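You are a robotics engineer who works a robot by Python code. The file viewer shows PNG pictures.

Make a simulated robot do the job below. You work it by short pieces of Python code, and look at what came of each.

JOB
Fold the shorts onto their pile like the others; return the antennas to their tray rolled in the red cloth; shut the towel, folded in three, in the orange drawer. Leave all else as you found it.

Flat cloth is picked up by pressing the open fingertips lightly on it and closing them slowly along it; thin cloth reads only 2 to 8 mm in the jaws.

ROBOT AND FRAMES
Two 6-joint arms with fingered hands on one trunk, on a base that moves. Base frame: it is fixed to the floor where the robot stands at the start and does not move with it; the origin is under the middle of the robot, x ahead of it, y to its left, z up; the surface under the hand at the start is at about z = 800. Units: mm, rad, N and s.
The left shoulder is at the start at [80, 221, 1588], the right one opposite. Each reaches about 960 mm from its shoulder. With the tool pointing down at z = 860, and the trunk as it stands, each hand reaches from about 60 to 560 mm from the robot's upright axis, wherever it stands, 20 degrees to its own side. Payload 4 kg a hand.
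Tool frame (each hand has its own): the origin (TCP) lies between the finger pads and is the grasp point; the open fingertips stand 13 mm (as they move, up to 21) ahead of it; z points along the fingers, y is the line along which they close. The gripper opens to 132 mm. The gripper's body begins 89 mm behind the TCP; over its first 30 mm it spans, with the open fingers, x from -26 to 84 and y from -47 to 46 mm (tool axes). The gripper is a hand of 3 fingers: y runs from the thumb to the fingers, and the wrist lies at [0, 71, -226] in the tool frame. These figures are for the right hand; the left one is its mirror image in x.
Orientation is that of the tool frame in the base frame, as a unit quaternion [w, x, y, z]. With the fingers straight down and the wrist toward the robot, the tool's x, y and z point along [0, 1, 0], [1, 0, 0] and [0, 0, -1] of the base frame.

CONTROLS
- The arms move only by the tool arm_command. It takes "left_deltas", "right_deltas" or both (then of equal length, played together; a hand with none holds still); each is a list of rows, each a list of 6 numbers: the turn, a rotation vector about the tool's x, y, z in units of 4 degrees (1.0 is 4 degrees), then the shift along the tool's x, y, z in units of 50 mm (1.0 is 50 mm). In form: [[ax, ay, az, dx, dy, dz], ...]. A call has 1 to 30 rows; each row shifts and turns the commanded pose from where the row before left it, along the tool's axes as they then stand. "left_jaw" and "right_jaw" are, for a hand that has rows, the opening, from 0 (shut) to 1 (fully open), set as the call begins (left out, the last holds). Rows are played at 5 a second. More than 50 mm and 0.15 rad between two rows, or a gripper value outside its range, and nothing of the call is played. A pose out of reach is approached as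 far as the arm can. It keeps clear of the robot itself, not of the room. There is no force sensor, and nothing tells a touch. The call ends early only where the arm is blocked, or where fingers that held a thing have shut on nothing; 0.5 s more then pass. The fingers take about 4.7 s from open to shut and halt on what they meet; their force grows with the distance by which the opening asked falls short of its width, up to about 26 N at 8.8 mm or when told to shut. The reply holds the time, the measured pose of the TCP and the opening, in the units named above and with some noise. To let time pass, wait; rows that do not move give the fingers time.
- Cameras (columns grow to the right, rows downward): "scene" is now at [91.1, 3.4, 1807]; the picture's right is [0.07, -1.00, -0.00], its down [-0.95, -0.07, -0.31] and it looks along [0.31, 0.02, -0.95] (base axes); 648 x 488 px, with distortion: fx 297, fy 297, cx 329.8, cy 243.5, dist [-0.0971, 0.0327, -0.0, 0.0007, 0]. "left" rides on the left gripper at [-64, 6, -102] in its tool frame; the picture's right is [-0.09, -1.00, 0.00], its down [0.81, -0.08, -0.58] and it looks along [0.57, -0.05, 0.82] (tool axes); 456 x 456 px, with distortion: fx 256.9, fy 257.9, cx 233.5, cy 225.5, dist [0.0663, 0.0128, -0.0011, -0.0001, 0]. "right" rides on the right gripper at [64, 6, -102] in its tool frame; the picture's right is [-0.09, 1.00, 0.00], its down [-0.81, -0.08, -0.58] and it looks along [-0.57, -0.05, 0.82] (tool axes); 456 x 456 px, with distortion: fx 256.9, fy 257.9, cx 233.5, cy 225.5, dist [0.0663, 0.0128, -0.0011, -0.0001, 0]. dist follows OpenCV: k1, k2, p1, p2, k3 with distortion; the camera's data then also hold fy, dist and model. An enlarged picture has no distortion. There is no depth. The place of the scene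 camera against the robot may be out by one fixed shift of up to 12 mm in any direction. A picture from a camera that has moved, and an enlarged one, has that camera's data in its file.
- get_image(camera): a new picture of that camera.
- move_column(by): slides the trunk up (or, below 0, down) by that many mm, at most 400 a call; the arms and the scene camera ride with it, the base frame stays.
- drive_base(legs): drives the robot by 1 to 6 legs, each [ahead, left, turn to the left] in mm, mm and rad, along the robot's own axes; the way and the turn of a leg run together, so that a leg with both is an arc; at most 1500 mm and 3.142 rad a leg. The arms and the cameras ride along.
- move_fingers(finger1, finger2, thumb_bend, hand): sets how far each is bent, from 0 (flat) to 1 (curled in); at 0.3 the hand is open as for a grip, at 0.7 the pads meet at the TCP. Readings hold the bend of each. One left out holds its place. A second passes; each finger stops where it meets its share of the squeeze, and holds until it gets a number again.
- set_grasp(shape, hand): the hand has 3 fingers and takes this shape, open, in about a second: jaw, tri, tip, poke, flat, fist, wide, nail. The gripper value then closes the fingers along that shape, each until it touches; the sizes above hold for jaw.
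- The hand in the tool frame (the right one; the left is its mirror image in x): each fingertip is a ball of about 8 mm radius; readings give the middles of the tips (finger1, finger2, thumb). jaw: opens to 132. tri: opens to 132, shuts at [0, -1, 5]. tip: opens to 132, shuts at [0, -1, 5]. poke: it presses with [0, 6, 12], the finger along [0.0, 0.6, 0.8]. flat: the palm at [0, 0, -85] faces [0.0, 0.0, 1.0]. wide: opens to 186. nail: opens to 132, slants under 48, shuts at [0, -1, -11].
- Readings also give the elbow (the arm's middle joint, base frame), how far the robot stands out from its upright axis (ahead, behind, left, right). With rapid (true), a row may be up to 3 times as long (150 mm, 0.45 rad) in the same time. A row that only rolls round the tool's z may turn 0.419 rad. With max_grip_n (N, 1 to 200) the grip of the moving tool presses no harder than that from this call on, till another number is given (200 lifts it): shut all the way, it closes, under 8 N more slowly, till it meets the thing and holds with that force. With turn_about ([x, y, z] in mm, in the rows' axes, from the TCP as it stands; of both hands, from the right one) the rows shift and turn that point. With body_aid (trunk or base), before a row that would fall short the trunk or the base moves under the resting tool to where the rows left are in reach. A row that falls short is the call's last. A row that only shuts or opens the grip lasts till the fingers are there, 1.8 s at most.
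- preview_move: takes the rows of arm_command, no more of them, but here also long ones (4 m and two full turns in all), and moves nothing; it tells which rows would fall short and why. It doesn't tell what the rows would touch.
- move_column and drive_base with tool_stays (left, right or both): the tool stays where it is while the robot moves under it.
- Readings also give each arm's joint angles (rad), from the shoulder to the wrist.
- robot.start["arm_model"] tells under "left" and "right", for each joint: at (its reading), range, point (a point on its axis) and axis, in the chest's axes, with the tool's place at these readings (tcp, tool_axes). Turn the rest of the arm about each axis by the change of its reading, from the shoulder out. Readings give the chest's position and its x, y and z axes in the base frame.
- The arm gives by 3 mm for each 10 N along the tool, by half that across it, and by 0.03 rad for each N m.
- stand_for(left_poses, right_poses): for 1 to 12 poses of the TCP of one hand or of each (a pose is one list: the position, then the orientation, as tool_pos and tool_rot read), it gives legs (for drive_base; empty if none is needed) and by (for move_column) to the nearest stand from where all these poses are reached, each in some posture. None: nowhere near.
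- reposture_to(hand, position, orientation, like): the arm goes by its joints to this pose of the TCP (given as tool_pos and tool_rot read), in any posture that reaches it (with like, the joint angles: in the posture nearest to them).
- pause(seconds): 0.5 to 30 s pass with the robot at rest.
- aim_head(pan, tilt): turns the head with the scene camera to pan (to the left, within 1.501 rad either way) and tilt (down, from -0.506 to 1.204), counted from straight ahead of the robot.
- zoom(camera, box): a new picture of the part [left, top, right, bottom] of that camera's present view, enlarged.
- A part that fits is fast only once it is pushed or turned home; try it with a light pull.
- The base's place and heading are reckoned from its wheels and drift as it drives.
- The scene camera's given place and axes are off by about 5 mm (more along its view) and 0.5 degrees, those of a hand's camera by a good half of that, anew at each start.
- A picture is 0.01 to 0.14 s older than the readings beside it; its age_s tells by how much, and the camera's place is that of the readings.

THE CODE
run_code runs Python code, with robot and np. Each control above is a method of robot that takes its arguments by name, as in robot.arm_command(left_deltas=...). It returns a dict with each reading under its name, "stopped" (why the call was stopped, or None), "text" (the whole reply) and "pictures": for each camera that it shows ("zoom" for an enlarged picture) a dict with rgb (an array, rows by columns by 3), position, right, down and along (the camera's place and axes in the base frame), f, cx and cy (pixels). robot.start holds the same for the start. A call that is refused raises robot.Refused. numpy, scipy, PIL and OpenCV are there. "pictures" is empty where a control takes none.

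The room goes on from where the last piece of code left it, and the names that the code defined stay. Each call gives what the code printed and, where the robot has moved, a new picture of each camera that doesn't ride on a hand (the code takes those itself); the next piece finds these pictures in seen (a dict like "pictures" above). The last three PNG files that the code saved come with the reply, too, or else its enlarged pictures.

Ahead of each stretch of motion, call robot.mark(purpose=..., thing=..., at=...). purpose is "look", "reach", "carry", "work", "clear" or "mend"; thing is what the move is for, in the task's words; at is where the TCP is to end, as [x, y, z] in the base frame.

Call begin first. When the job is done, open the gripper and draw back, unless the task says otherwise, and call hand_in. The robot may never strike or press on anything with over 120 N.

Request:
begin()

```text
The code runs in /workdir/runs/start0.
time_s: 0.0
left_tool_pos: [486.4, 66.4, 904.2]
left_tool_rot: [-0.001, 0.707, 0.707, -0.001]
left_finger_gap: 131.9
left_shape: jaw
left_bend: [0.3, 0.3, 0.3]
left_fingertips: [[-13.1, 73.4, 5.2], [12.7, 73.9, 4.5], [-0.5, -74.8, 4.4]]
left_joint angles: [-0.314, 0.391, 0.0, 0.92, 0.216, -1.976, 0.33]
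left_elbow: [249.0, 166.0, 1255.0]
right_tool_pos: [418.3, -257.8, 869.0]
right_tool_rot: [-0.001, 0.707, 0.707, -0.001]
right_finger_gap: 131.9
right_shape: jaw
right_bend: [0.3, 0.3, 0.3]
right_fingertips: [[12.2, 74.2, 4.7], [-11.9, 73.8, 4.6], [-0.4, -74.8, 3.5]]
right_joint angles: [0.089, 0.134, 0.0, 1.176, -0.063, -2.004, -0.094]
right_elbow: [167.0, -229.0, 1221.0]
trunk travel left (down, up): [-840.0, 0.0]
robot x, y, heading: [-3.5, 2.2, 0.003]
stands out: [620.0, 290.0, 310.0, 300.0]
chest position: [3.8, -0.7, 1587.4]
chest axes: [[1.0, 0.0, -0.0024], [0.0, 1.0, 0.0005], [0.0024, -0.0005, 1.0]]
head pan, tilt: [0.075, 1.251]
at 0 s; pictures: scene
```

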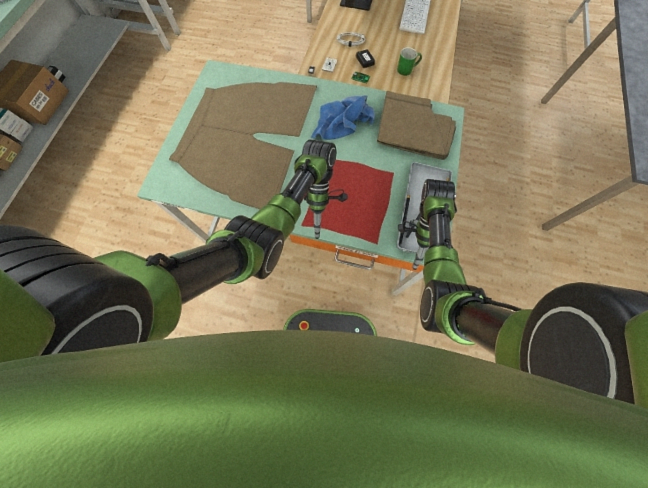

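```python
import numpy as np, cv2
from PIL import Image
print({k:v for k,v in robot.start.items() if k not in('pictures','text')})
p=robot.start['pictures']['scene']; print({k:v for k,v in p.items() if k!='rgb'})
def save(p,name):
    Image.fromarray(p['rgb']).save(name)
z1=robot.zoom(camera='scene',box=[130,40,330,240])['pictures']['zoom']; save(z1,'z1.png')
z2=robot.zoom(camera='scene',box=[290,70,490,290])['pictures']['zoom']; save(z2,'z2.png')
print({k:v for k,v in z2.items() if k!='rgb'}, z2['rgb'].shape)
l=robot.get_image(camera='left')['pictures']['left']; r=robot.get_image(camera='right')['pictures']['right']
Image.fromarray(np.hstack([l['rgb'],r['rgb']])).resize((1824,912),Image.LANCZOS).save('lr.png')
```

```text
{'stopped': None, 'time_s': 0.0, 'left_tool_pos': [486.4, 66.4, 904.2], 'left_tool_rot': [-0.001, 0.707, 0.707, -0.001], 'left_finger_gap': 131.9, 'left_shape': 'jaw', 'left_bend': [0.3, 0.3, 0.3], 'left_fingertips': [[-13.1, 73.4, 5.2], [12.7, 73.9, 4.5], [-0.5, -74.8, 4.4]], 'left_joint angles': [-0.314, 0.391, 0.0, 0.92, 0.216, -1.976, 0.33], 'left_elbow': [249.0, 166.0, 1255.0], 'right_tool_pos': [418.3, -257.8, 869.0], 'right_tool_rot': [-0.001, 0.707, 0.707, -0.001], 'right_finger_gap': 131.9, 'right_shape': 'jaw', 'right_bend': [0.3, 0.3, 0.3], 'right_fingertips': [[12.2, 74.2, 4.7], [-11.9, 73.8, 4.6], [-0.4, -74.8, 3.5]], 'right_joint angles': [0.089, 0.134, 0.0, 1.176, -0.063, -2.004, -0.094], 'right_elbow': [167.0, -229.0, 1221.0], 'trunk travel left (down, up)': [-840.0, 0.0], 'robot x, y, heading': [-3.5, 2.2, 0.003], 'stands out': [620.0, 290.0, 310.0, 300.0], 'chest position': [3.8, -0.7, 1587.4], 'chest axes': [[1.0, 0.0, -0.0024], [0.0, 1.0, 0.0005], [0.0024, -0.0005, 1.0]], 'head pan, tilt': [0.075, 1.251], 'arm_model': {'left': {'at':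 [-0.31364, 0.39148, 0.0, 0.92049, 0.21712, -1.97589, 0.33022], 'range': [[-1.8675, 1.8675], [-1.15192, 2.16421], [0.0, 0.0], [0.03491, 2.56563], [-2.86234, 2.86234], [-2.00713, 2.00713], [-3.00197, 3.00197]], 'point': [[75.9, 221.6, 103.8], [76.2, 221.6, 0.2], [117.3, 208.3, -103.7], [246.4, 166.4, -331.5], [338.0, 136.8, -396.0], [552.0, 67.4, -455.0], [507.1, 67.3, -508.7]], 'axis': [[-0.0024, 0.0005, 1.0], [-0.3086, -0.9512, -0.0003], [0.0, 0.0, 0.0], [-0.3086, -0.9512, -0.0003], [-0.9201, 0.2984, 0.2537], [-0.2494, -0.9458, 0.208], [0.6402, 0.0001, 0.7682]], 'slides': [False, False, False, False, False, False, False], 'tcp': [482.0, 67.3, -680.8], 'tool_axes': [[0.0003, 1.0, -0.0004], [1.0, -0.0003, 0.0033], [0.0033, -0.0004, -1.0]]}, 'right': {'at': [0.08954, 0.13369, 0.0, 1.176, -0.06353, -2.00364, -0.09512], 'range': [[-1.8675, 1.8675], [-1.15192, 2.16421], [0.0, 0.0], [0.03491, 2.56563], [-2.86234, 2.86234], [-2.00713, 2.00713], [-3.00197, 3.00197]], 'point': [[75.9, -220.0, 104.0], [76.2, -220.1, 0.4], [91.4, -221.5, -111.0], [164.3, -228.1, -365.9], [260.0, -236.7, -430.6], [483.9, -256.8, -490.1], [439.1, -256.9, -543.9]], 'axis': [[0.0024, -0.0005, -1.0], [-0.0894, -0.996, 0.0003], [0.0, 0.0, 0.0], [-0.0894, -0.996, 0.0003], [0.9628, -0.0865, -0.2559], [-0.0731, -0.9954, 0.0616], [-0.6399, -0.0006, -0.7685]], 'slides': [False, False, False, False, False, False, False], 'tcp': [414.1, -257.0, -716.0], 'tool_axes': [[0.0002, 1.0, -0.0009], [1.0, -0.0002, 0.0038], [0.0038, -0.0009, -1.0]]}}}
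{'position': array([  91.1,    3.4, 1807. ]), 'right': array([ 7.460e-02, -9.972e-01, -6.000e-04]), 'down': array([-0.9474, -0.0707, -0.312 ]), 'along': array([ 0.3111,  0.0239, -0.9501]), 'f': 297.0, 'cx': 329.8, 'cy': 243.5, 'fy': 297.0, 'dist': array([-0.0971,  0.0327, -0.    ,  0.0007,  0.    ]), 'model': 'radial', 'age_s': 0.097}
{'position': array([  91.1,    3.4, 1807. ]), 'right': array([ 7.460e-02, -9.972e-01, -6.000e-04]), 'down': array([-0.9474, -0.0707, -0.312 ]), 'along': array([ 0.3111,  0.0239, -0.9501]), 'f': 627.8, 'cx': 189.2, 'cy': 386.5, 'age_s': 0.097} (488, 648, 3)
at 0 s; pictures: z1.png, z2.png, lr.png
```

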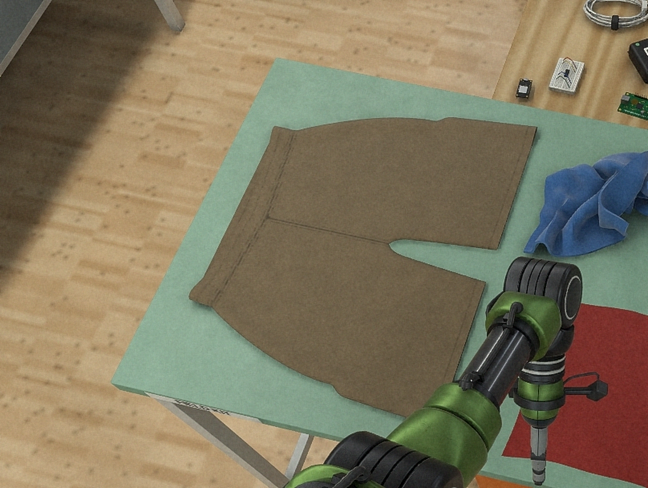

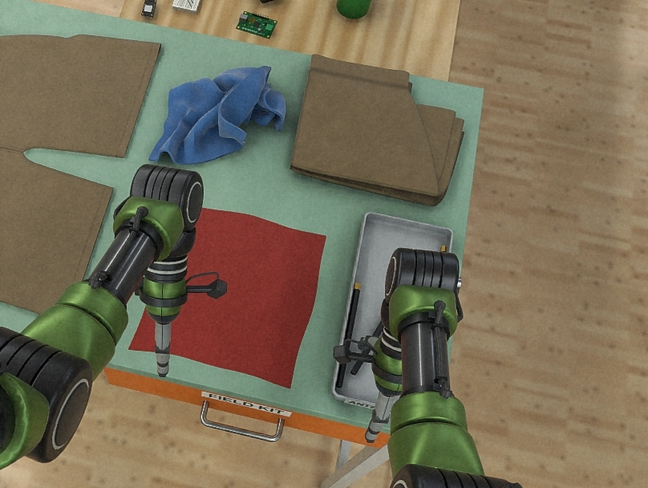

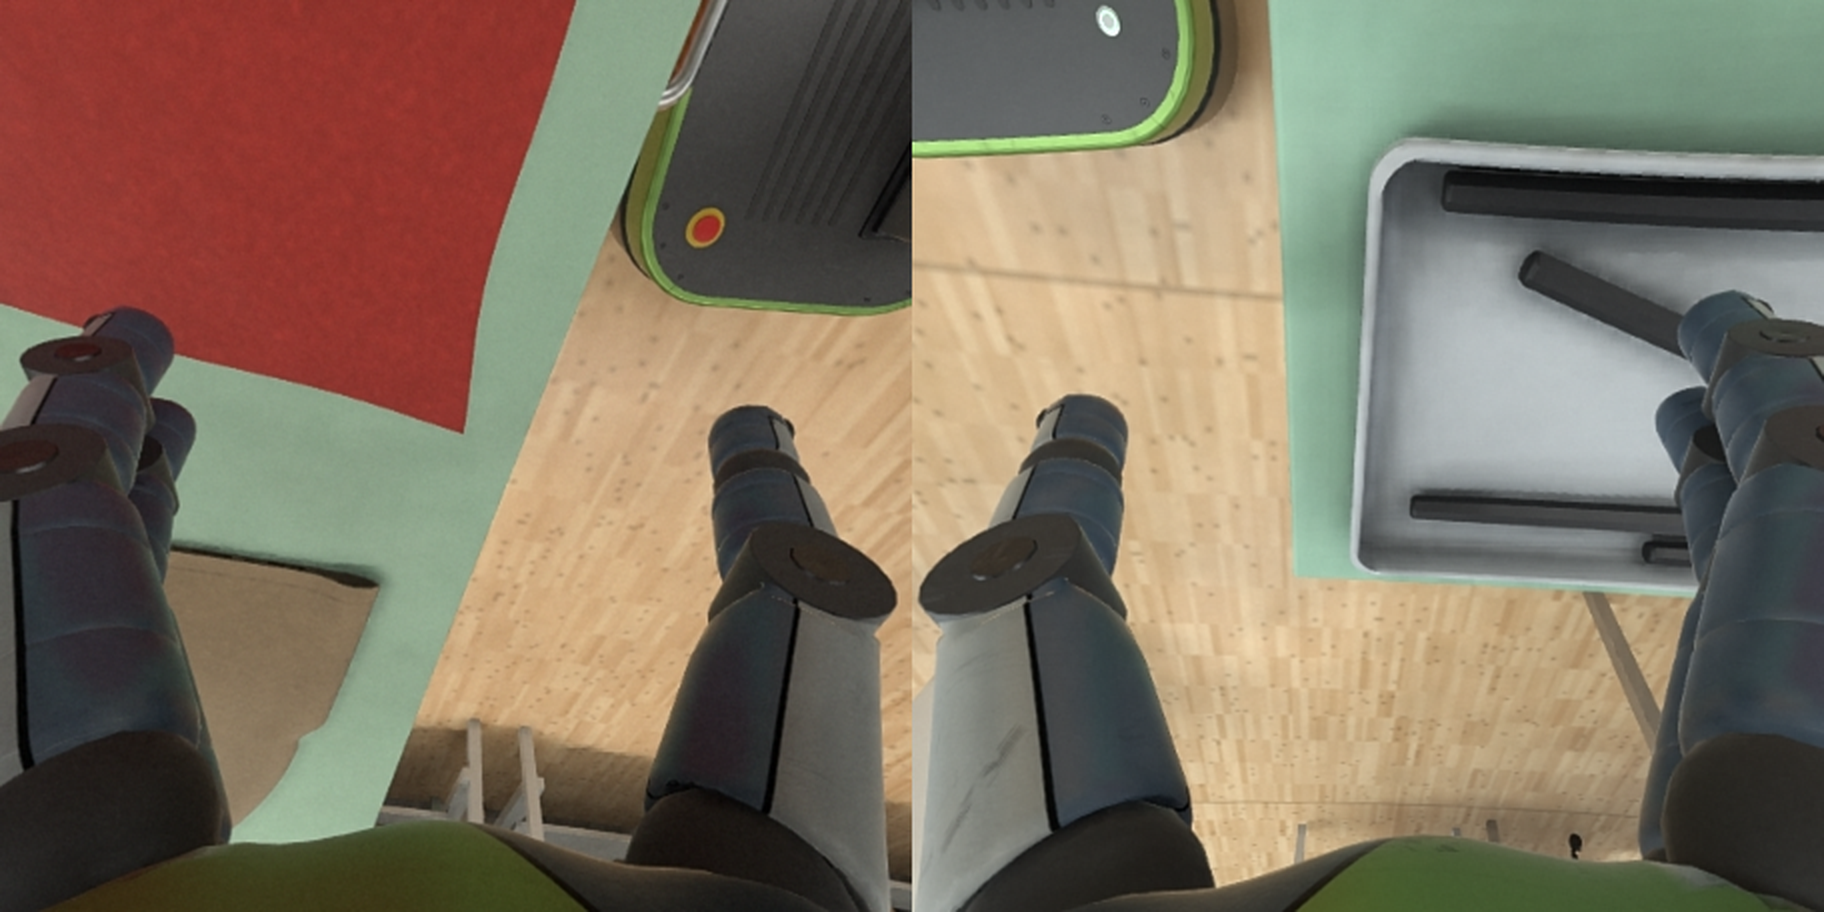

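```python
from scipy.spatial.transform import Rotation as Rot
def cam_dist(p):
    d=p.get('dist'); return np.zeros(5) if d is None else np.array(d,float)
def Kmat(p): return np.array([[p['f'],0,p['cx']],[0,p.get('fy',p['f']),p['cy']],[0,0,1.]])
def Rcam(p): return np.array([p['right'],p['down'],p['along']],float)
def ray(p,u,v):
    n=cv2.undistortPointsIter(np.array([[[u,v]]],float),Kmat(p),cam_dist(p),None,None,(3,50,1e-9))[0,0]
    d=Rcam(p).T@np.array([n[0],n[1],1.]); return d/np.linalg.norm(d)
def bp(p,u,v,z=800.):
    d=ray(p,u,v); o=np.array(p['position'],float); return o+d*(z-o[2])/d[2]
def proj(p,X):
    X=np.atleast_2d(np.array(X,float)); c=(X-np.array(p['position']))@Rcam(p).T
    x=c[:,0]/c[:,2]; y=c[:,1]/c[:,2]; k1,k2,p1,p2,k3=cam_dist(p); r2=x*x+y*y
    g=1+k1*r2+k2*r2**2+k3*r2**3
    xd=x*g+2*p1*x*y+p2*(r2+2*x*x); yd=y*g+p1*(r2+2*y*y)+2*p2*x*y
    K=Kmat(p); uv=np.stack([K[0,0]*xd+K[0,2],K[1,1]*yd+K[1,2]],1)
    uv[(c[:,2]<=1)|(r2>4)]=-1e4
    return uv
def ortho(ps,x0,x1,y0,y1,z=800.,s=1.0,grid=50,name=None,pts=None):
    if isinstance(ps,dict): ps=[ps]
    H=int((x1-x0)*s); W=int((y1-y0)*s)
    xs=x1-(np.arange(H)+.5)/s; ys=y1-(np.arange(W)+.5)/s
    X,Y=np.meshgrid(xs,ys,indexing='ij'); P=np.stack([X.ravel(),Y.ravel(),np.full(X.size,z)],1)
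    out=np.zeros((H,W,3),np.uint8)
    for p in ps:
        uv=proj(p,P).astype(np.float32); h,w=p['rgb'].shape[:2]
        im=cv2.remap(np.ascontiguousarray(p['rgb']),uv[:,0].reshape(H,W),uv[:,1].reshape(H,W),cv2.INTER_CUBIC)
        m=((uv[:,0]>1)&(uv[:,0]<w-2)&(uv[:,1]>1)&(uv[:,1]<h-2)).reshape(H,W)
        out[m]=im[m]
    if grid:
        ov=out.copy()
        for x in range(int(np.ceil(x0/grid))*grid,int(x1)+1,grid):
            r=int((x1-x)*s); cv2.line(ov,(0,r),(W,r),(255,255,255),1)
        for y in range(int(np.ceil(y0/grid))*grid,int(y1)+1,grid):
            c=int((y1-y)*s); cv2.line(ov,(c,0),(c,H),(255,255,255),1)
        out=cv2.addWeighted(out,0.78,ov,0.22,0)
        for x in range(int(np.ceil(x0/grid))*grid,int(x1)+1,grid):
            cv2.putText(out,str(x),(2,int((x1-x)*s)-2),0,0.4,(255,255,0),1)
        for y in range(int(np.ceil(y0/grid))*grid,int(y1)+1,grid):
            cv2.putText(out,str(y),(int((y1-y)*s)+2,12),0,0.4,(255,255,0),1)
    if pts is not None:
        for q in pts: cv2.circle(out,(int((y1-q[1])*s),int((x1-q[0])*s)),4,(255,0,255),1)
    if name: Image.fromarray(out).save(name)
    return out
def zoom(box,cam='scene'): return robot.zoom(camera=cam,box=[int(b) for b in box])['pictures']['zoom']
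def big(p,name,k=2):
    a=p['rgb'] if isinstance(p,dict) else p
    Image.fromarray(a).resize((int(a.shape[1]*k),int(a.shape[0]*k)),Image.LANCZOS).save(name)
def tiles(x0,x1,y0,y1,z=800,n=108):
    s=robot.get_image(camera='scene')['pictures']['scene']
    c=proj(s,[[x,y,z] for x in np.linspace(x0,x1,5) for y in np.linspace(y0,y1,5)])
    u0,v0=np.maximum(c.min(0)-3,0); u1,v1=np.minimum(c.max(0)+3,[648,488])
    out=[s]; m=n*0.75
    nu=int(np.ceil((u1-u0)/(n*0.85))); nv=int(np.ceil((v1-v0)/(m*0.85)))
    for i in range(nu):
        for j in range(nv):
            cu=u0+(i+.5)*(u1-u0)/nu; cv=v0+(j+.5)*(v1-v0)/nv
            b=[max(0,cu-n/2),max(0,cv-m/2),min(648,cu+n/2),min(488,cv+m/2)]
            out.append(zoom(b))
    return out
T0=tiles(350,1150,-450,800,n=140)
print(len(T0))
ortho(T0,300,1200,-500,850,s=1.2,name='o.png')
za=zoom([365,80,473,170]); big(za,'za.png')
zb=zoom([320,155,470,280]); big(zb,'zb.png')
```

```text
10
at 0 s; pictures: o.png, za.png, zb.png
```

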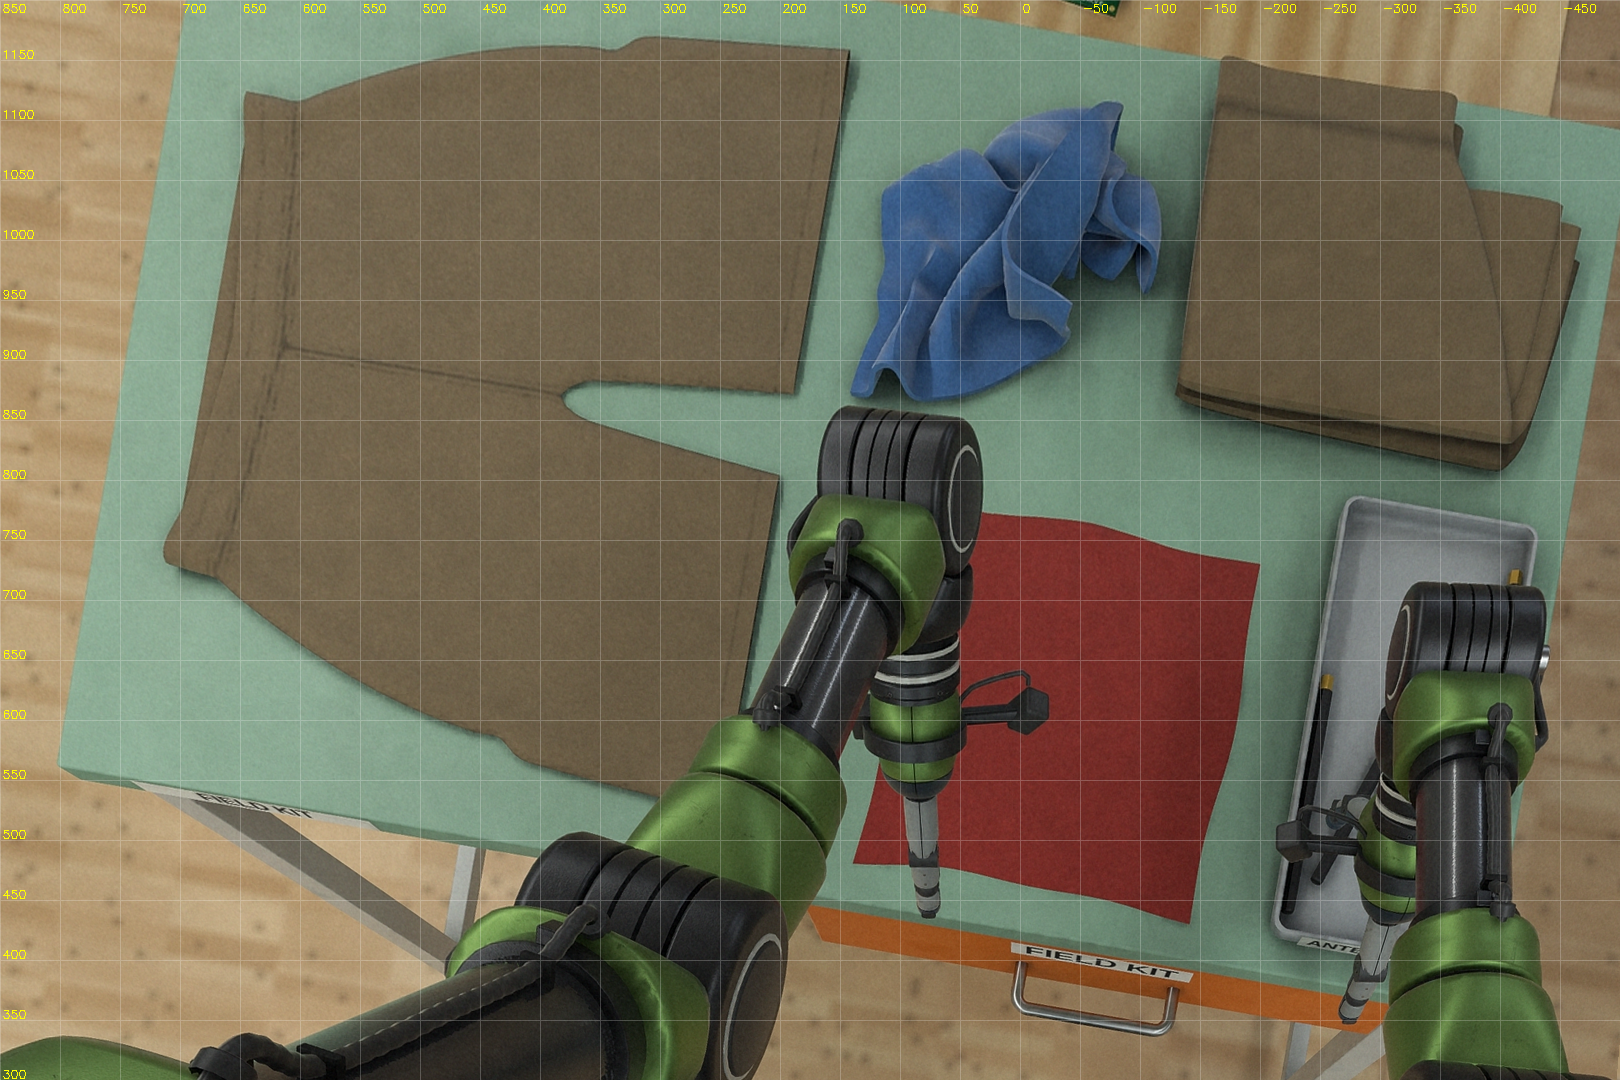

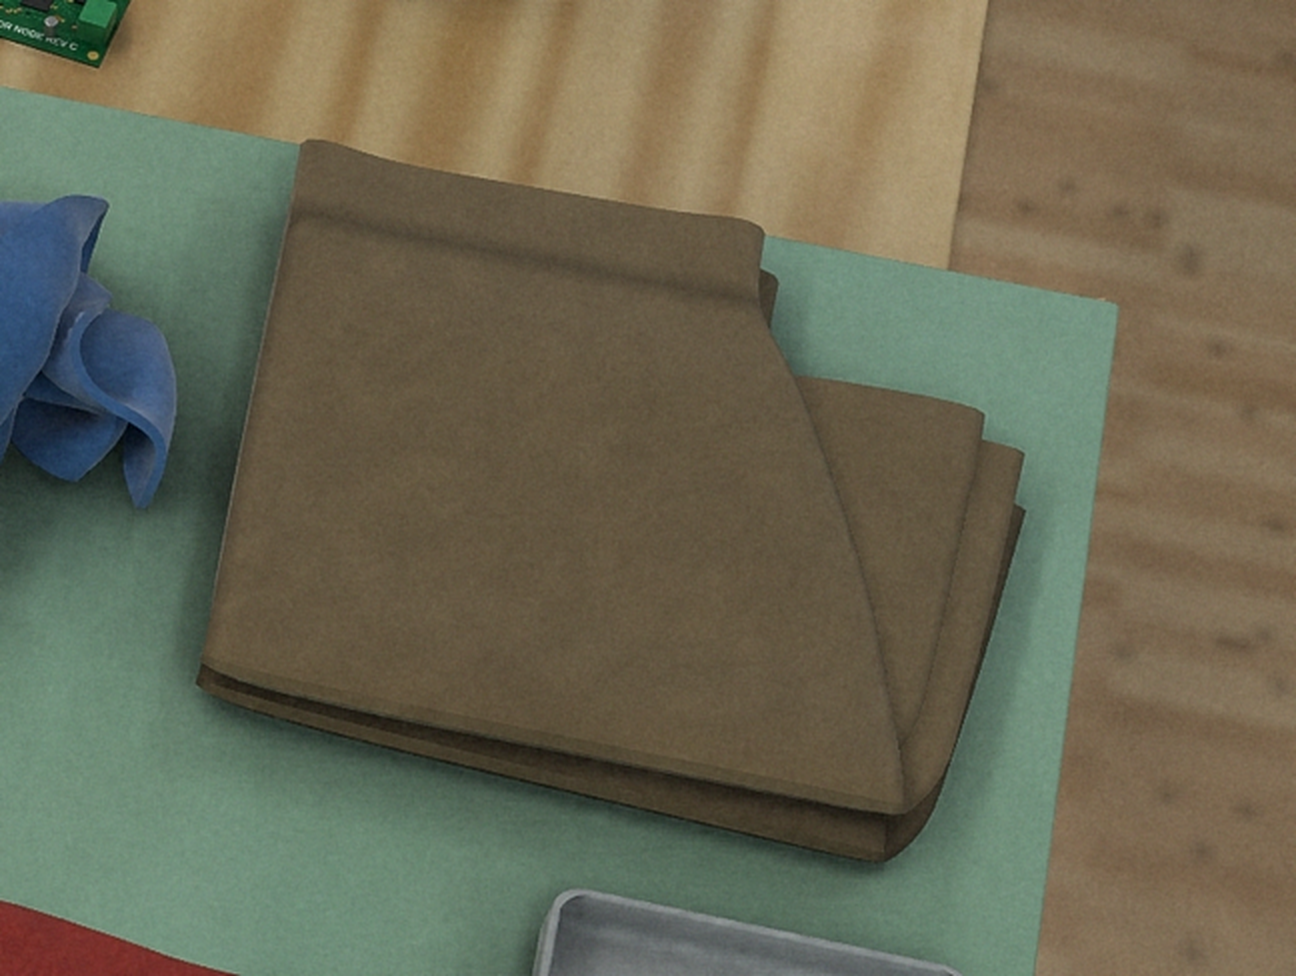

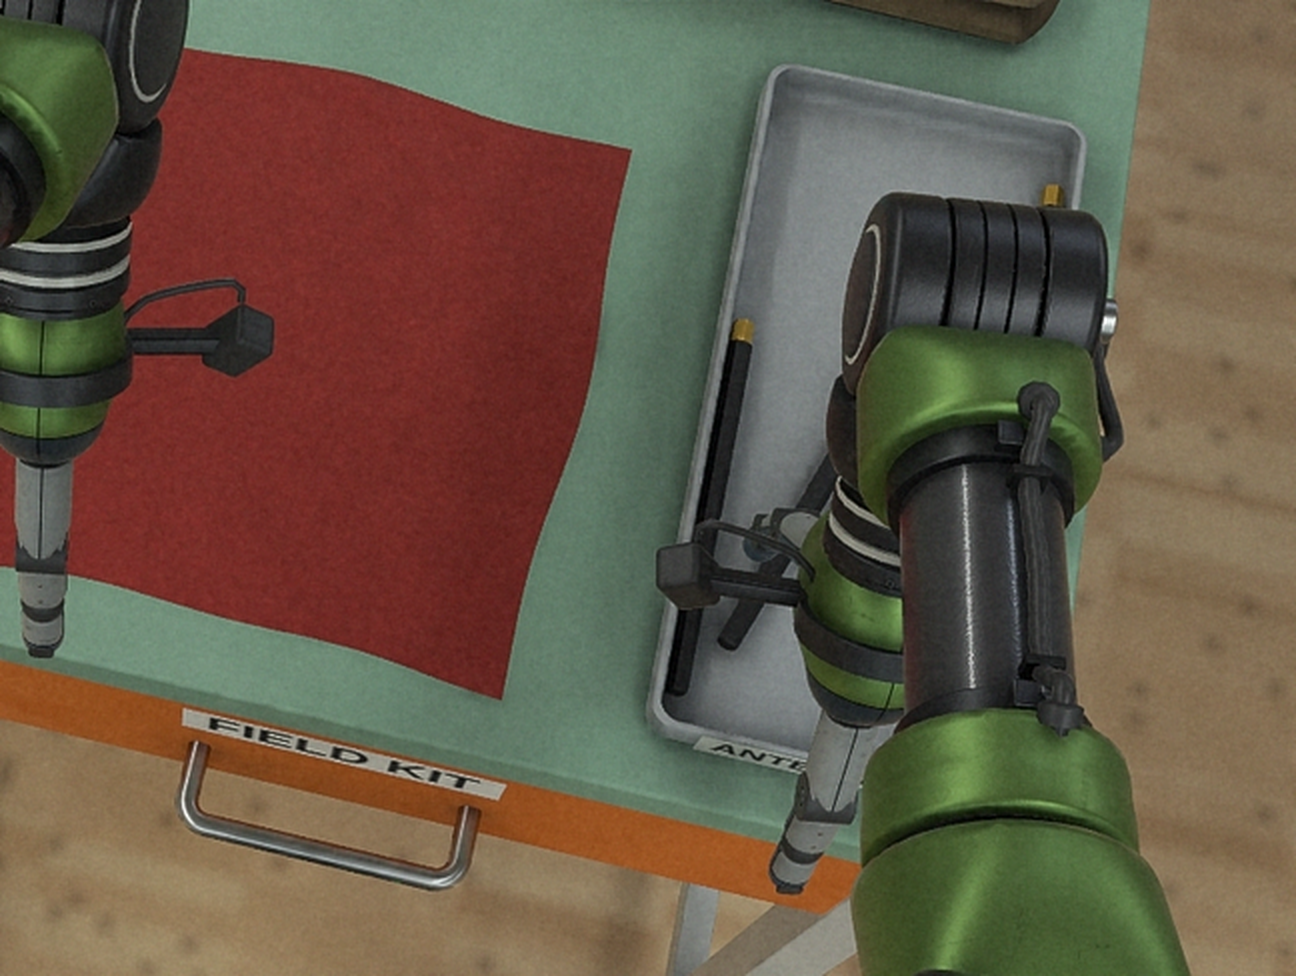

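```python
def tri(obs):
    A=np.zeros((3,3)); b=np.zeros(3); L=[]
    for p,u,v in obs:
        d=ray(p,u,v); o=np.array(p['position'],float); M=np.eye(3)-np.outer(d,d); A+=M; b+=M@o; L.append((M,o))
    X=np.linalg.solve(A,b); return X.round(1),[round(float(np.linalg.norm(M@(X-o))),1) for M,o in L]
L0,R0=l,r
print(l['position'],r['position'])
# red cloth's near left corner
print(tri([(l,231.8,216.3),(z2,129,349.5)]))
zc=zoom([285,205,345,250]); big(zc,'zc.png')
zd=zoom([290,0,470,110]); big(zd,'zd.png')
for z in (790,800,810): print(z,bp(l,231.8,216.3,z),bp(z2,129,349.5,z))
big(robot.get_image(camera='scene')['pictures']['scene'],'s.png',2.5)
```

```text
[ 493.4    2.1 1006.8] [ 424.2 -193.9  971.3]
(array([481.9, 138. , 797. ]), [0.8, 0.8])
790 [482.07235734 143.28723717 790.        ] [483.84090877 138.41937248 790.        ]
800 [482.59485009 136.77491074 800.        ] [479.97914959 137.09174836 800.        ]
810 [483.11734283 130.2625843  810.        ] [476.1173904  135.76412425 810.        ]
at 0 s; pictures: zc.png, zd.png, s.png
```

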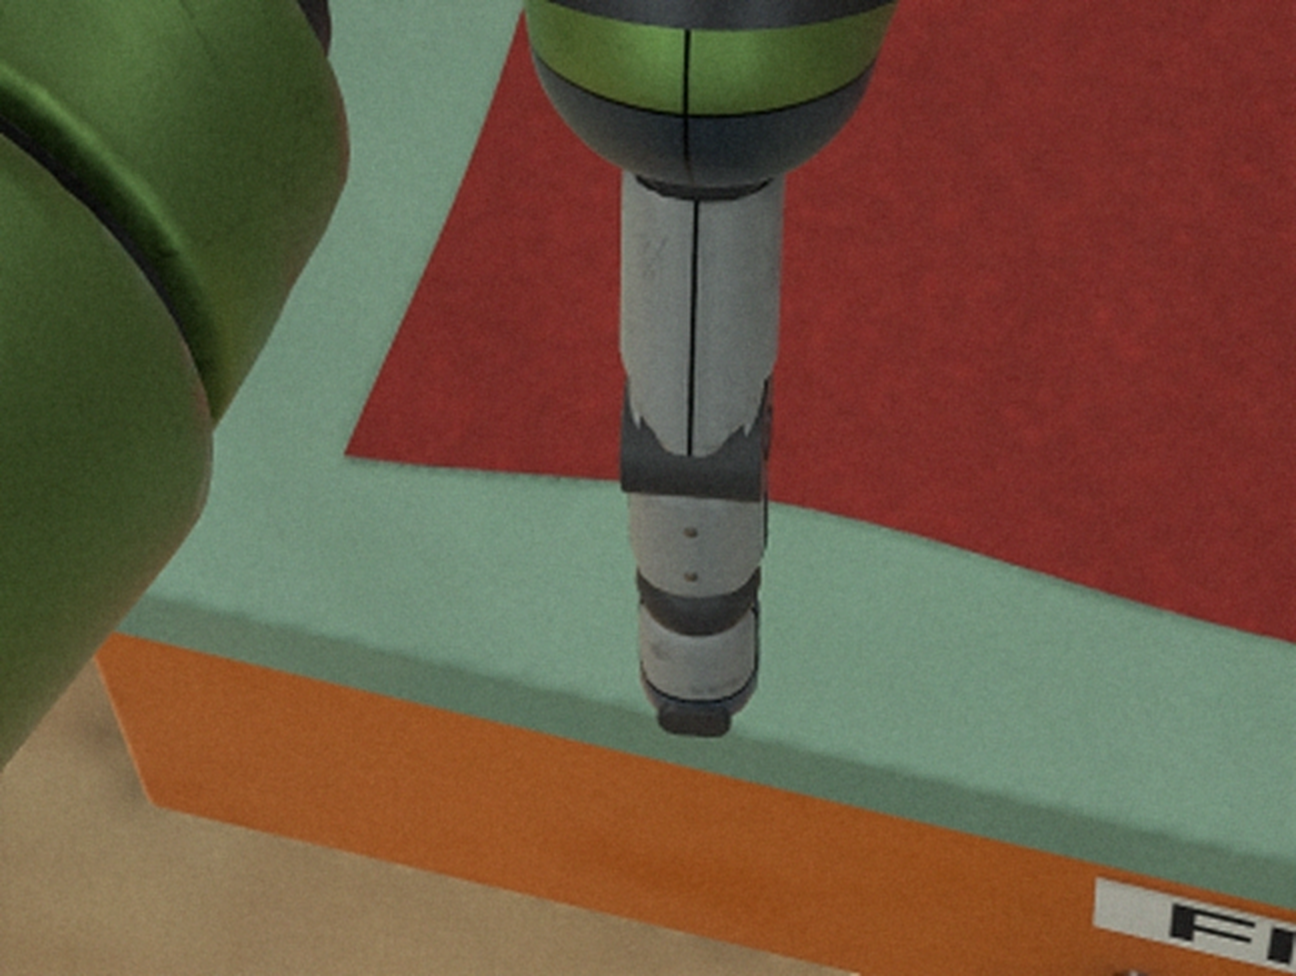

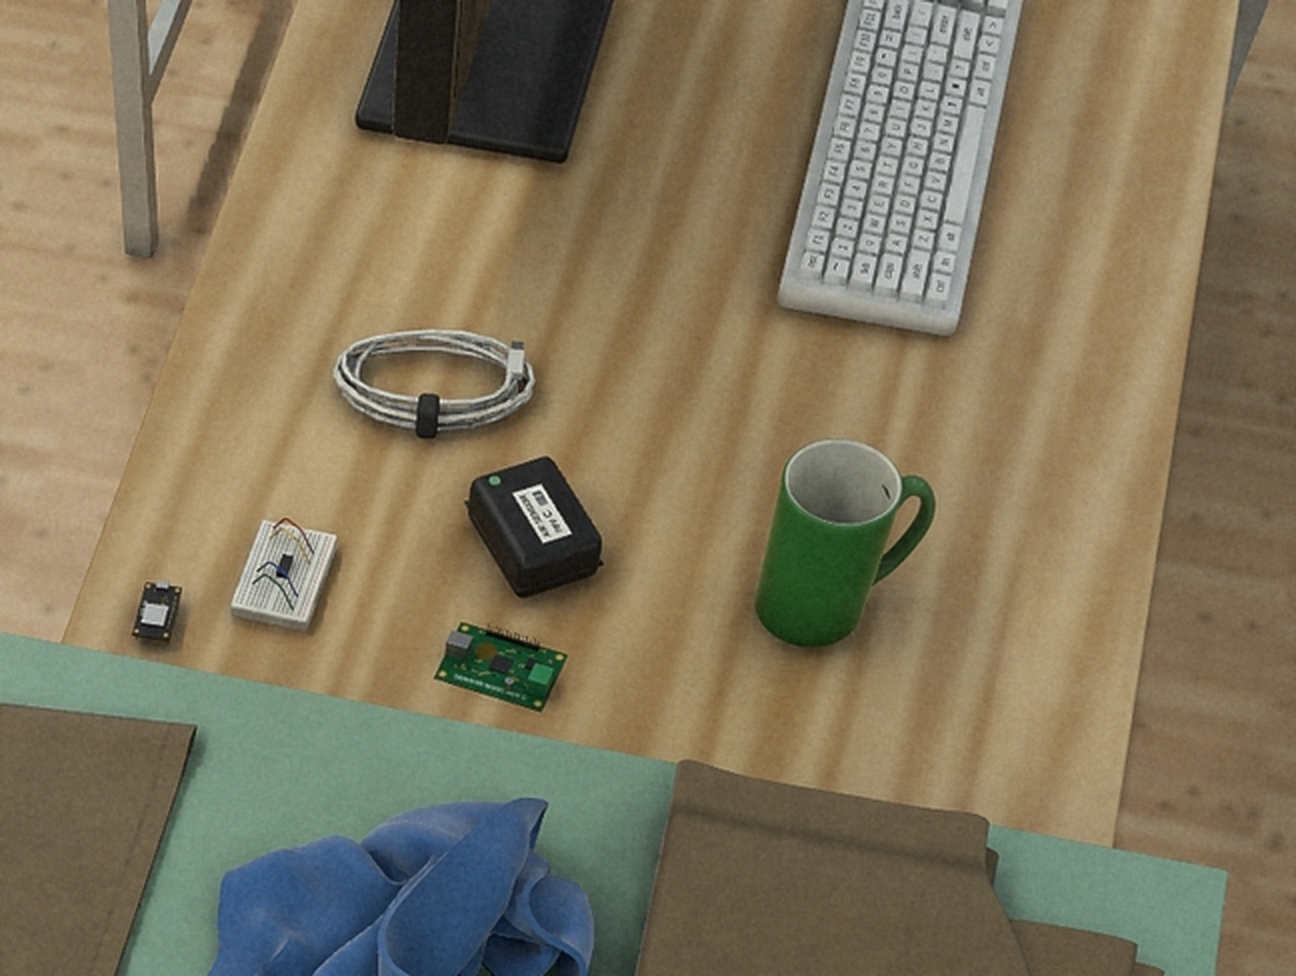

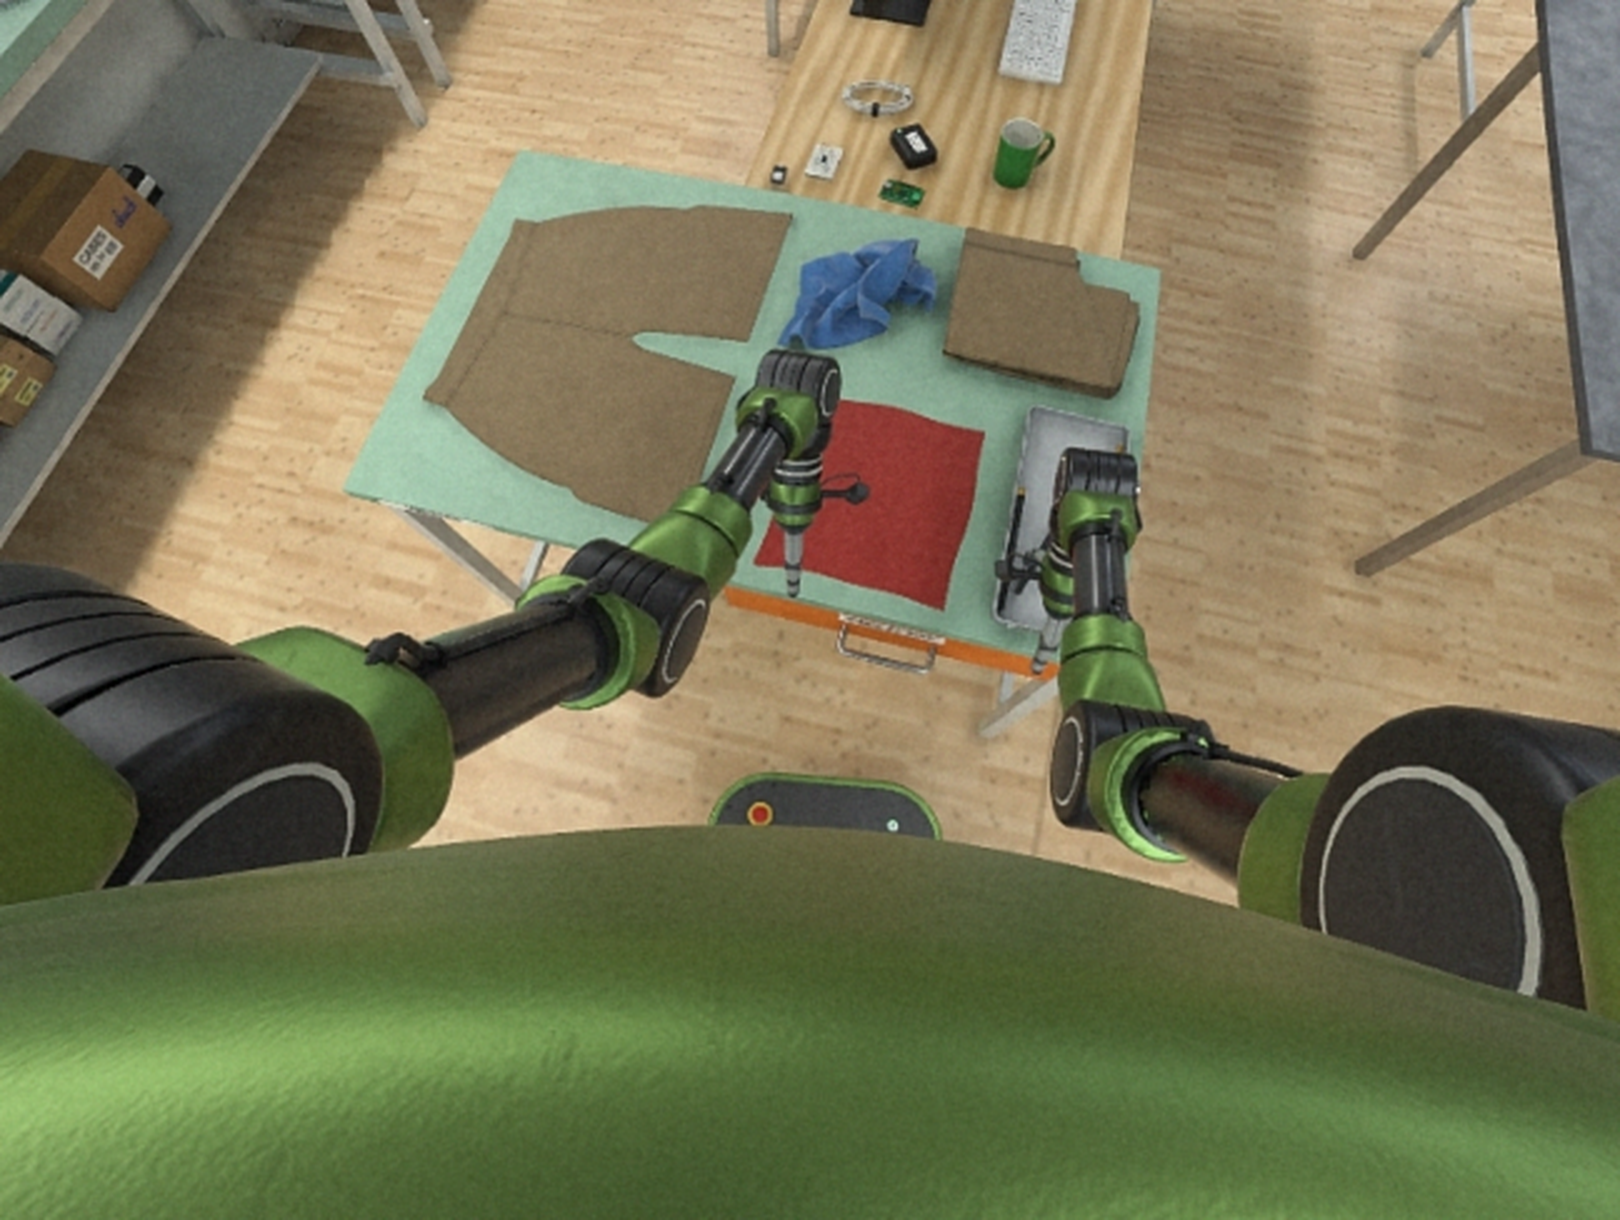

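```python
S0=robot.get_image(camera='scene')['pictures']['scene']
cs={k:bp(S0,u/2.5-.3,v/2.5-.3,799) for k,(u,v) in dict(NL=(345,488),FL=(519,150),FR=(1161,269)).items()}
cs['NR']=bp(R0,(1296-912)/2,577/2,799)
for k in cs: print(k,cs[k].round(0))
for a,b in (('NR','NL'),('FR','FL'),('NL','FL'),('NR','FR')):
    d=cs[b]-cs[a]; print(a,b,np.linalg.norm(d).round(0),np.degrees(np.arctan2(d[1],d[0])).round(2))
print('foot R',bp(S0,985/2.5,735/2.5,0),'foot L',bp(S0,522/2.5,607/2.5,0))
AM=robot.start['arm_model']
def fk(h,q,full=False):
    m=AM[h]; R=np.eye(3); t=np.zeros(3); pts=[];axs=[]
    for i in range(7):
        p=np.array(m['point'][i]); a=np.array(m['axis'][i])
        pts.append(R@p+t); axs.append(R@a)
        if i==2: continue
        Ri=Rot.from_rotvec(a/np.linalg.norm(a)*(q[i]-m['at'][i])).as_matrix()
        t=t+R@(p-Ri@p); R=R@Ri
    P=R@np.array(m['tcp'])+t; Q=R@np.array(m['tool_axes']).T
    return (P,Q,np.array(pts),np.array(axs)) if full else (P,Q)
def ik(h,P,Q,q0,it=60):
    q=np.array(q0,float); rg=np.array(AM[h]['range'])
    for _ in range(it):
        p,R,pts,axs=fk(h,q,True)
        e=np.r_[(P-p)/300,Rot.from_matrix(Q@R.T).as_rotvec()]
        if np.linalg.norm(e)<5e-4: break
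        J=np.array([np.r_[np.cross(axs[i],p-pts[i])/300,axs[i]] for i in range(7)]).T
        dq=J.T@np.linalg.solve(J@J.T+1e-3*np.eye(6),e)
        dq*=min(1,0.4/max(1e-9,np.abs(dq).max())); q=np.clip(q+dq,rg[:,0],rg[:,1])
    return q,np.linalg.norm(e)*300
def ori(yaw=0,lean=0,side=0):
    # tool down, y along heading 'yaw' (deg); lean>0 tips the fingers toward tool +y; side>0 toward tool +x
    R0_=np.array([[0,1,0],[1,0,0],[0,0,-1.]]).T
    return Rot.from_euler('z',yaw,degrees=True).as_matrix()@R0_@Rot.from_euler('x',-lean,degrees=True).as_matrix()@Rot.from_euler('y',side,degrees=True).as_matrix()
print(ori(0,30)[:,2],ori(0,0,30)[:,2])
rng=np.random.default_rng(0)
def allik(h,P,Q,n=12):
    rg=np.array(AM[h]['range']); out=[]
    for k in range(n):
        q0=np.array(AM[h]['at']); 
        if k: q0[4:]=rng.uniform(rg[4:,0],rg[4:,1])*0.8
        q,e=ik(h,P,Q,q0)
        if e<1 and not any(np.abs(q-o).max()<.1 for o in out): out.append(q)
    return out
for drop in (200,350):
  for yaw in (0,45,90,135,180,-135,-90,-45):
    ok=[]
    for x in range(300,950,50):
        s=allik('right',np.array([x,-200,815-(1587-drop)]),ori(yaw),n=4)
        if s: ok.append(x); last=s
    print(drop,yaw,ok[:1],ok[-1:],len(ok),[q.round(2) for q in last] if ok else '')
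```

```text
NL [566. 800. 799.]
FL [1298.  681.  799.]
FR [1093. -512.  799.]
NR [ 365. -385.  799.]
NR NL 1202.0 80.38
FR FL 1210.0 80.24
NL FL 742.0 -9.23
NR FR 739.0 -9.87
foot R [ 388.38142773 -366.07623396    0.        ] foot L [628.88570983 835.75145461   0.        ]
[ 0.5        0.        -0.8660254] [ 0.         0.5       -0.8660254]
200 0 [] [] 0 
200 45 [650] [650] 1 [array([-0.11,  0.86,  0.  ,  0.42, -0.43, -1.84, -0.67])]
200 90 [300] [700] 9 [array([-0.14,  0.9 ,  0.  ,  0.34, -0.7 , -1.41, -1.25]), array([-0.14,  0.9 ,  0.  ,  0.34,  2.44,  1.41,  1.89])]
200 135 [300] [750] 10 [array([-0.11,  0.87,  0.  ,  0.42, -0.68, -0.93, -1.92]), array([-0.11,  0.87,  0.  ,  0.42,  2.46,  0.93,  1.22])]
200 180 [] [] 0 
200 -135 [300] [750] 10 [array([ 0.05,  0.83,  0.  ,  0.48,  0.64, -0.91,  2.01]), array([ 0.05,  0.83,  0.  ,  0.48, -2.5 ,  0.91, -1.13])]
200 -90 [300] [700] 9 [array([ 0.08,  0.84,  0.  ,  0.46,  0.71, -1.42,  1.34]), array([ 0.08,  0.84,  0.  ,  0.46, -2.44,  1.42, -1.8 ])]
200 -45 [650] [650] 1 [array([ 0.05,  0.83,  0.  ,  0.49,  0.47, -1.84,  0.74]), array([ 0.05,  0.83,  0.  ,  0.48, -2.68,  1.84, -2.4 ])]
350 0 [] [] 0 
350 45 [] [] 0 
350 90 [650] [750] 3 [array([-0.13,  1.  ,  0.  ,  0.59, -0.69, -1.68, -1.49]), array([-0.13,  1.  ,  0.  ,  0.59,  2.45,  1.68,  1.65])]
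350 135 [350] [800] 10 [array([-0.1 ,  0.99,  0.  ,  0.63, -0.57, -1.19, -2.15]), array([-0.1 ,  0.99,  0.  ,  0.63,  2.57,  1.19,  0.99])]
350 180 [] [] 0 
350 -135 [350] [800] 10 [array([ 0.04,  0.97,  0.  ,  0.66,  0.54, -1.18,  2.22]), array([ 0.04,  0.97,  0.  ,  0.66, -2.6 ,  1.18, -0.92])]
350 -90 [600] [750] 4 [array([ 0.07,  0.98,  0.  ,  0.65,  0.7 , -1.66,  1.55])]
350 -45 [] [] 0
at 0 s; pictures: none, as the robot has not moved
```

```python
TH=np.radians(-9.65)
def Rz(a): return Rot.from_euler('z',a).as_matrix()
RT=Rz(TH)
def W(u,v,z): return RT@np.array([u,v,z],float)      # table-aligned -> base frame
def Tb(P): return (RT.T@np.array(P,float))
def OT(yaw,fwd=0,left=0):
    # yaw of tool y in table frame; then the fingers tipped toward +u by fwd and toward +v by left (deg)
    return RT@Rot.from_euler('x',left,degrees=True).as_matrix()@Rot.from_euler('y',-fwd,degrees=True).as_matrix()@ori(yaw)
print(Tb(OT(160,30)[:,2]),Tb(OT(160,0,30)[:,2]))
def q2R(q): return Rot.from_quat([q[1],q[2],q[3],q[0]]).as_matrix()
def R2q(R):
    q=Rot.from_matrix(R).as_quat(); return [float(q[3]),float(q[0]),float(q[1]),float(q[2])]
def chest_at(u,v,hd,drop):
    R=RT@Rz(np.radians(hd)); return W(u,v,1587.4-drop)+R@np.array([7,-3,0]),R
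def reach(h,P,Q,ch,q0=None):
    c,R=ch; p=R.T@(P-c); Qc=R.T@Q
    if q0 is not None: return ik(h,p,Qc,q0)
    return allik(h,p,Qc,6)
# base top and column from the left camera
es=tri([(L0,705/2,228/2),(S0,760/2.5,814/2.5)]); print('estop',es, 'column corner',bp(L0,863/2,237/2,es[0][2]),'front',bp(S0,820/2.5,772/2.5,es[0][2]),'side',bp(L0,800/2,312/2,es[0][2]))
for k,(x,y) in dict(fw=(1122,645),fh=(1158,143),nw=(733,712),cw=(918,668),cr=(868,382),ih=(872,188),nh=(803,200)).items(): print(k,Tb([x,y,800]).round(0))
for st in [(255,520,12,330),(255,520,12,400),(235,520,14,400),(255,520,12,280)]:
    ch=chest_at(*st); print(st)
    for h,P,Q in (('left',W(982,800,818),OT(-155)),('right',W(1100,370,818),OT(160))):
        print('  ',h,[q.round(2) for q in reach(h,P,Q,ch) if q[5]<0])
```

```text
[ 5.00000000e-01  1.06030163e-17 -8.66025404e-01] [-1.20270377e-17  5.00000000e-01 -8.66025404e-01]
estop (array([152.2, 141.2, 238.9]), [0.7, 0.7]) column corner [-60.75513758 139.85524295 238.9       ] front [247.08418153  25.54202783 238.9       ] side [-29.32739485 244.50052868 238.9       ]
fw [998. 824. 800.]
fh [1118.  335.  800.]
nw [603. 825. 800.]
cw [793. 812. 800.]
cr [792. 522. 800.]
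ih [828. 332. 800.]
nh [758. 332. 800.]
(255, 520, 12, 330)
   left [array([-0.18,  0.75,  0.  ,  1.02, -0.28, -1.14, -2.7 ])]
   right [array([ 0.09,  0.87,  0.  ,  0.81, -0.34, -1.06, -2.61])]
(255, 520, 12, 400)
   left [array([-0.18,  0.8 ,  0.  ,  1.15, -0.27, -1.3 , -2.75])]
   right [array([ 0.09,  0.89,  0.  ,  0.96, -0.31, -1.23, -2.67])]
(235, 520, 14, 400)
   left [array([-0.22,  0.89,  0.  ,  0.96, -0.28, -1.21, -2.72])]
   right [array([ 0.14,  0.94,  0.  ,  0.86, -0.31, -1.18, -2.66])]
(255, 520, 12, 280)
   left [array([-0.18,  0.75,  0.  ,  0.89, -0.31, -1.  , -2.66])]
   right [array([ 0.09,  0.89,  0.  ,  0.61, -0.38, -0.9 , -2.53])]
at 0 s; pictures: none, as the robot has not moved
```

```python
from scipy.interpolate import PchipInterpolator
from scipy.spatial.transform import RotationSpline
ST=dict(robot.start); CMD={}
def sync(hs=('left','right')):
    for h in hs: CMD[h]=(np.array(ST[h+'_tool_pos'],float),q2R(ST[h+'_tool_rot']))
def upd(r):
    for k,v in r.items():
        if k not in('pictures','text'): ST[k]=v
    return r
sync()
def show():
    for h in('left','right'):
        R=RT.T@q2R(ST[h+'_tool_rot'])
        print(h,'T',Tb(ST[h+'_tool_pos']).round(1),'y',R[:,1].round(2),'z',R[:,2].round(2),'gap',ST[h+'_finger_gap'],'q',np.round(ST[h+'_joint angles'],2),'tips',ST[h+'_fingertips'])
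    b=ST['robot x, y, heading']; print('base T',Tb([b[0],b[1],0]).round(0)[:2],'hd',round(np.degrees(b[2]-TH),1),'chest z',ST['chest position'][2],'t',ST['time_s'],'stopped',ST['stopped'])
def curve(start,wps,ts=None):
    ps=np.array([start[0]]+[w[0] for w in wps]); Rs=[start[1]]+[w[1] for w in wps]
    rv=[Rot.from_matrix(Rs[i].T@Rs[i+1]).as_rotvec() for i in range(len(wps))]
    if ts is None:
        d=np.array([max(np.linalg.norm(ps[i+1]-ps[i])/50,np.linalg.norm(rv[i])/0.15,1e-3) for i in range(len(wps))]); ts=np.cumsum(d)/d.sum()
    t=np.r_[0,ts]; f=PchipInterpolator(t,ps) 
    def at(s):
        i=min(np.searchsorted(t,s,side='right')-1,len(wps)-1)
        return f(s),Rs[i]@Rot.from_rotvec(rv[i]*(s-t[i])/(t[i+1]-t[i])).as_matrix()
    return at
def ease(n,a=0.2):
    x=(np.arange(n)+.5)/n; v=np.minimum(1,np.minimum(x,1-x)/a+0.15) if a else np.ones(n); return np.minimum(np.cumsum(v)/v.sum(),1)
def torows(start,poses):
    rows=[];P,R=start
    for p,r in poses:
        rows.append([float(x) for x in np.r_[Rot.from_matrix(R.T@r).as_rotvec()/np.radians(4),R.T@(p-P)/50]]); P,R=p,r
    return rows
def mk(L=None,R=None,n=None,ts=None,vmax=42,wmax=0.145,a=0.2):
    cv={h:curve(CMD[h],w,ts) for h,w in(('left',L),('right',R)) if w}
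    for m in ([n] if n else range(2,120)):
        poses={h:[c(s) for s in ease(m,a)] for h,c in cv.items()}
        rows={h:torows(CMD[h],poses[h]) for h in cv}
        A=np.vstack(list(rows.values()))
        if np.linalg.norm(A[:,3:],axis=1).max()*50<=vmax and np.linalg.norm(A[:,:3],axis=1).max()*np.radians(4)<=wmax: break
    return poses,rows
def chest_now(): return np.array(ST['chest position']),np.array(ST['chest axes']).T
def check(poses,ch=None,q0=None,verbose=True):
    ch=ch or chest_now(); out={}
    for h,pp in poses.items():
        q=np.array(q0[h] if q0 else ST[h+'_joint angles']); rg=np.array(AM[h]['range']); Q=[];E=[];el=[]
        for P,R in pp:
            q,e=reach(h,P,R,ch,q); Q.append(q);E.append(e); pt=fk(h,q,True)[2]; el.append([(ch[1]@pt[3]+ch[0])[2],(ch[1]@pt[5]+ch[0])[2]])
        Q=np.array(Q); mg=np.minimum(Q-rg[:,0],rg[:,1]-Q).min(0); out[h]=q
        if verbose: print(h,'n',len(pp),'maxerr %.1f'%max(E),'bad',[i for i,e in enumerate(E) if e>1],'margins',np.delete(mg,2).round(2),'maxstep %.2f'%(np.abs(np.diff(Q,axis=0)).max() if len(Q)>1 else 0),'min|j6| %.2f'%np.abs(Q[:,5]).min(),'elbow/wrist z',np.min(el,0).round(0),'end',q.round(2))
    return out
def prev(rows):
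    r=robot.preview_move(**{h+'_deltas':v[:30] for h,v in rows.items()}); print(r['text'][:700])
def play(poses,rows,lj=None,rj=None,**kw):
    n=len(next(iter(rows.values()))); k=int(np.ceil(n/30)); cuts=[round(i*n/k) for i in range(k+1)]
    for a,b in zip(cuts[:-1],cuts[1:]):
        args={h+'_deltas':v[a:b] for h,v in rows.items()}
        if lj is not None: args['left_jaw']=float(lj/132)
        if rj is not None: args['right_jaw']=float(rj/132)
        r=upd(robot.arm_command(**args,**kw))
        if r['stopped']: print('STOPPED',r['stopped'],r['text'][:400]); sync(rows.keys()); return r
    for h in rows:
        CMD[h]=poses[h][-1]; e=Tb(np.array(ST[h+'_tool_pos'])-CMD[h][0])
        print(h,'err',e.round(1),'rot %.3f'%Rot.from_matrix(CMD[h][1].T@q2R(ST[h+'_tool_rot'])).magnitude(),'gap',ST[h+'_finger_gap'])
    return r
def go(L=None,R=None,lj=None,rj=None,n=None,ts=None,vmax=42,wmax=0.145,a=0.2,**kw):
    poses,rows=mk(L,R,n,ts,vmax,wmax,a); return play(poses,rows,lj,rj,**kw)
def mark(p,t,at): robot.mark(purpose=p,thing=t,at=[float(round(x)) for x in at])
def cam(c): return robot.get_image(camera=c)['pictures'][c]
A=lambda *x: np.array(x,float)
Lw=[(A(500,130,935),ori(-80)),(A(520,150,950),ori(-158))]
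Rw=[(A(470,-280,930),ori(74)),(A(520,-300,950),ori(148))]
poses,rows=mk(Lw,Rw,a=0.1); q=check(poses); prev(rows)
c,Rc=chest_now(); check({h:[poses[h][-1]] for h in poses},(c-A(0,0,300),Rc),q)
```

```text
left n 21 maxerr 14.3 bad [1, 2, 3, 4, 5] margins [1.51 1.17 0.86 2.17 0.   0.63] maxstep 0.15 min|j6| 1.03 elbow/wrist z [1213. 1131.] end [-0.25  0.02  0.    1.55 -0.46 -1.03 -2.37]
right n 21 maxerr 2.9 bad [1, 2] margins [1.76 1.16 1.   2.16 0.   0.42] maxstep 0.16 min|j6| 0.96 elbow/wrist z [1213. 1098.] end [ 0.11  0.01  0.    1.57 -0.35 -0.96 -2.58]
left hand would fall short: row 3, 4, 5, 6, 7 (row 3: joint 5 at its end (1 is at the shoulder); short by 9.0 mm and 0.14 rad; another posture of the arm reaches the last pose; with body_aid the robot looks for a place from which the rows are in reach)
left fingertips at the last pose, as now bent (base frame): [[446.0, 134.0, 945.0], [455.0, 112.0, 945.0], [588.0, 179.0, 947.0]]
right fingertips at the last pose, as now bent (base frame): [[450.0, -271.0, 946.0], [462.0, -250.0, 946.0], [582.0, -339.0, 947.0]]
left n 1 maxerr 0.0 bad [] margins [1.61 1.43 0.39 2.46 0.18 0.27] maxstep 0.00 min|j6| 1.83 elbow/wrist z [ 937. 1176.] end [-0.25  0.28  0.    2.17 -0.41 -1.83 -2.74]
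right n 1 maxerr 0.0 bad [] margins [1.76 1.42 0.38 2.57 0.21 0.15] maxstep 0.00 min|j6| 1.80 elbow/wrist z [ 936. 1176.] end [ 0.11  0.27  0.    2.19 -0.29 -1.8  -2.85]
at 0 s; pictures: scene
```

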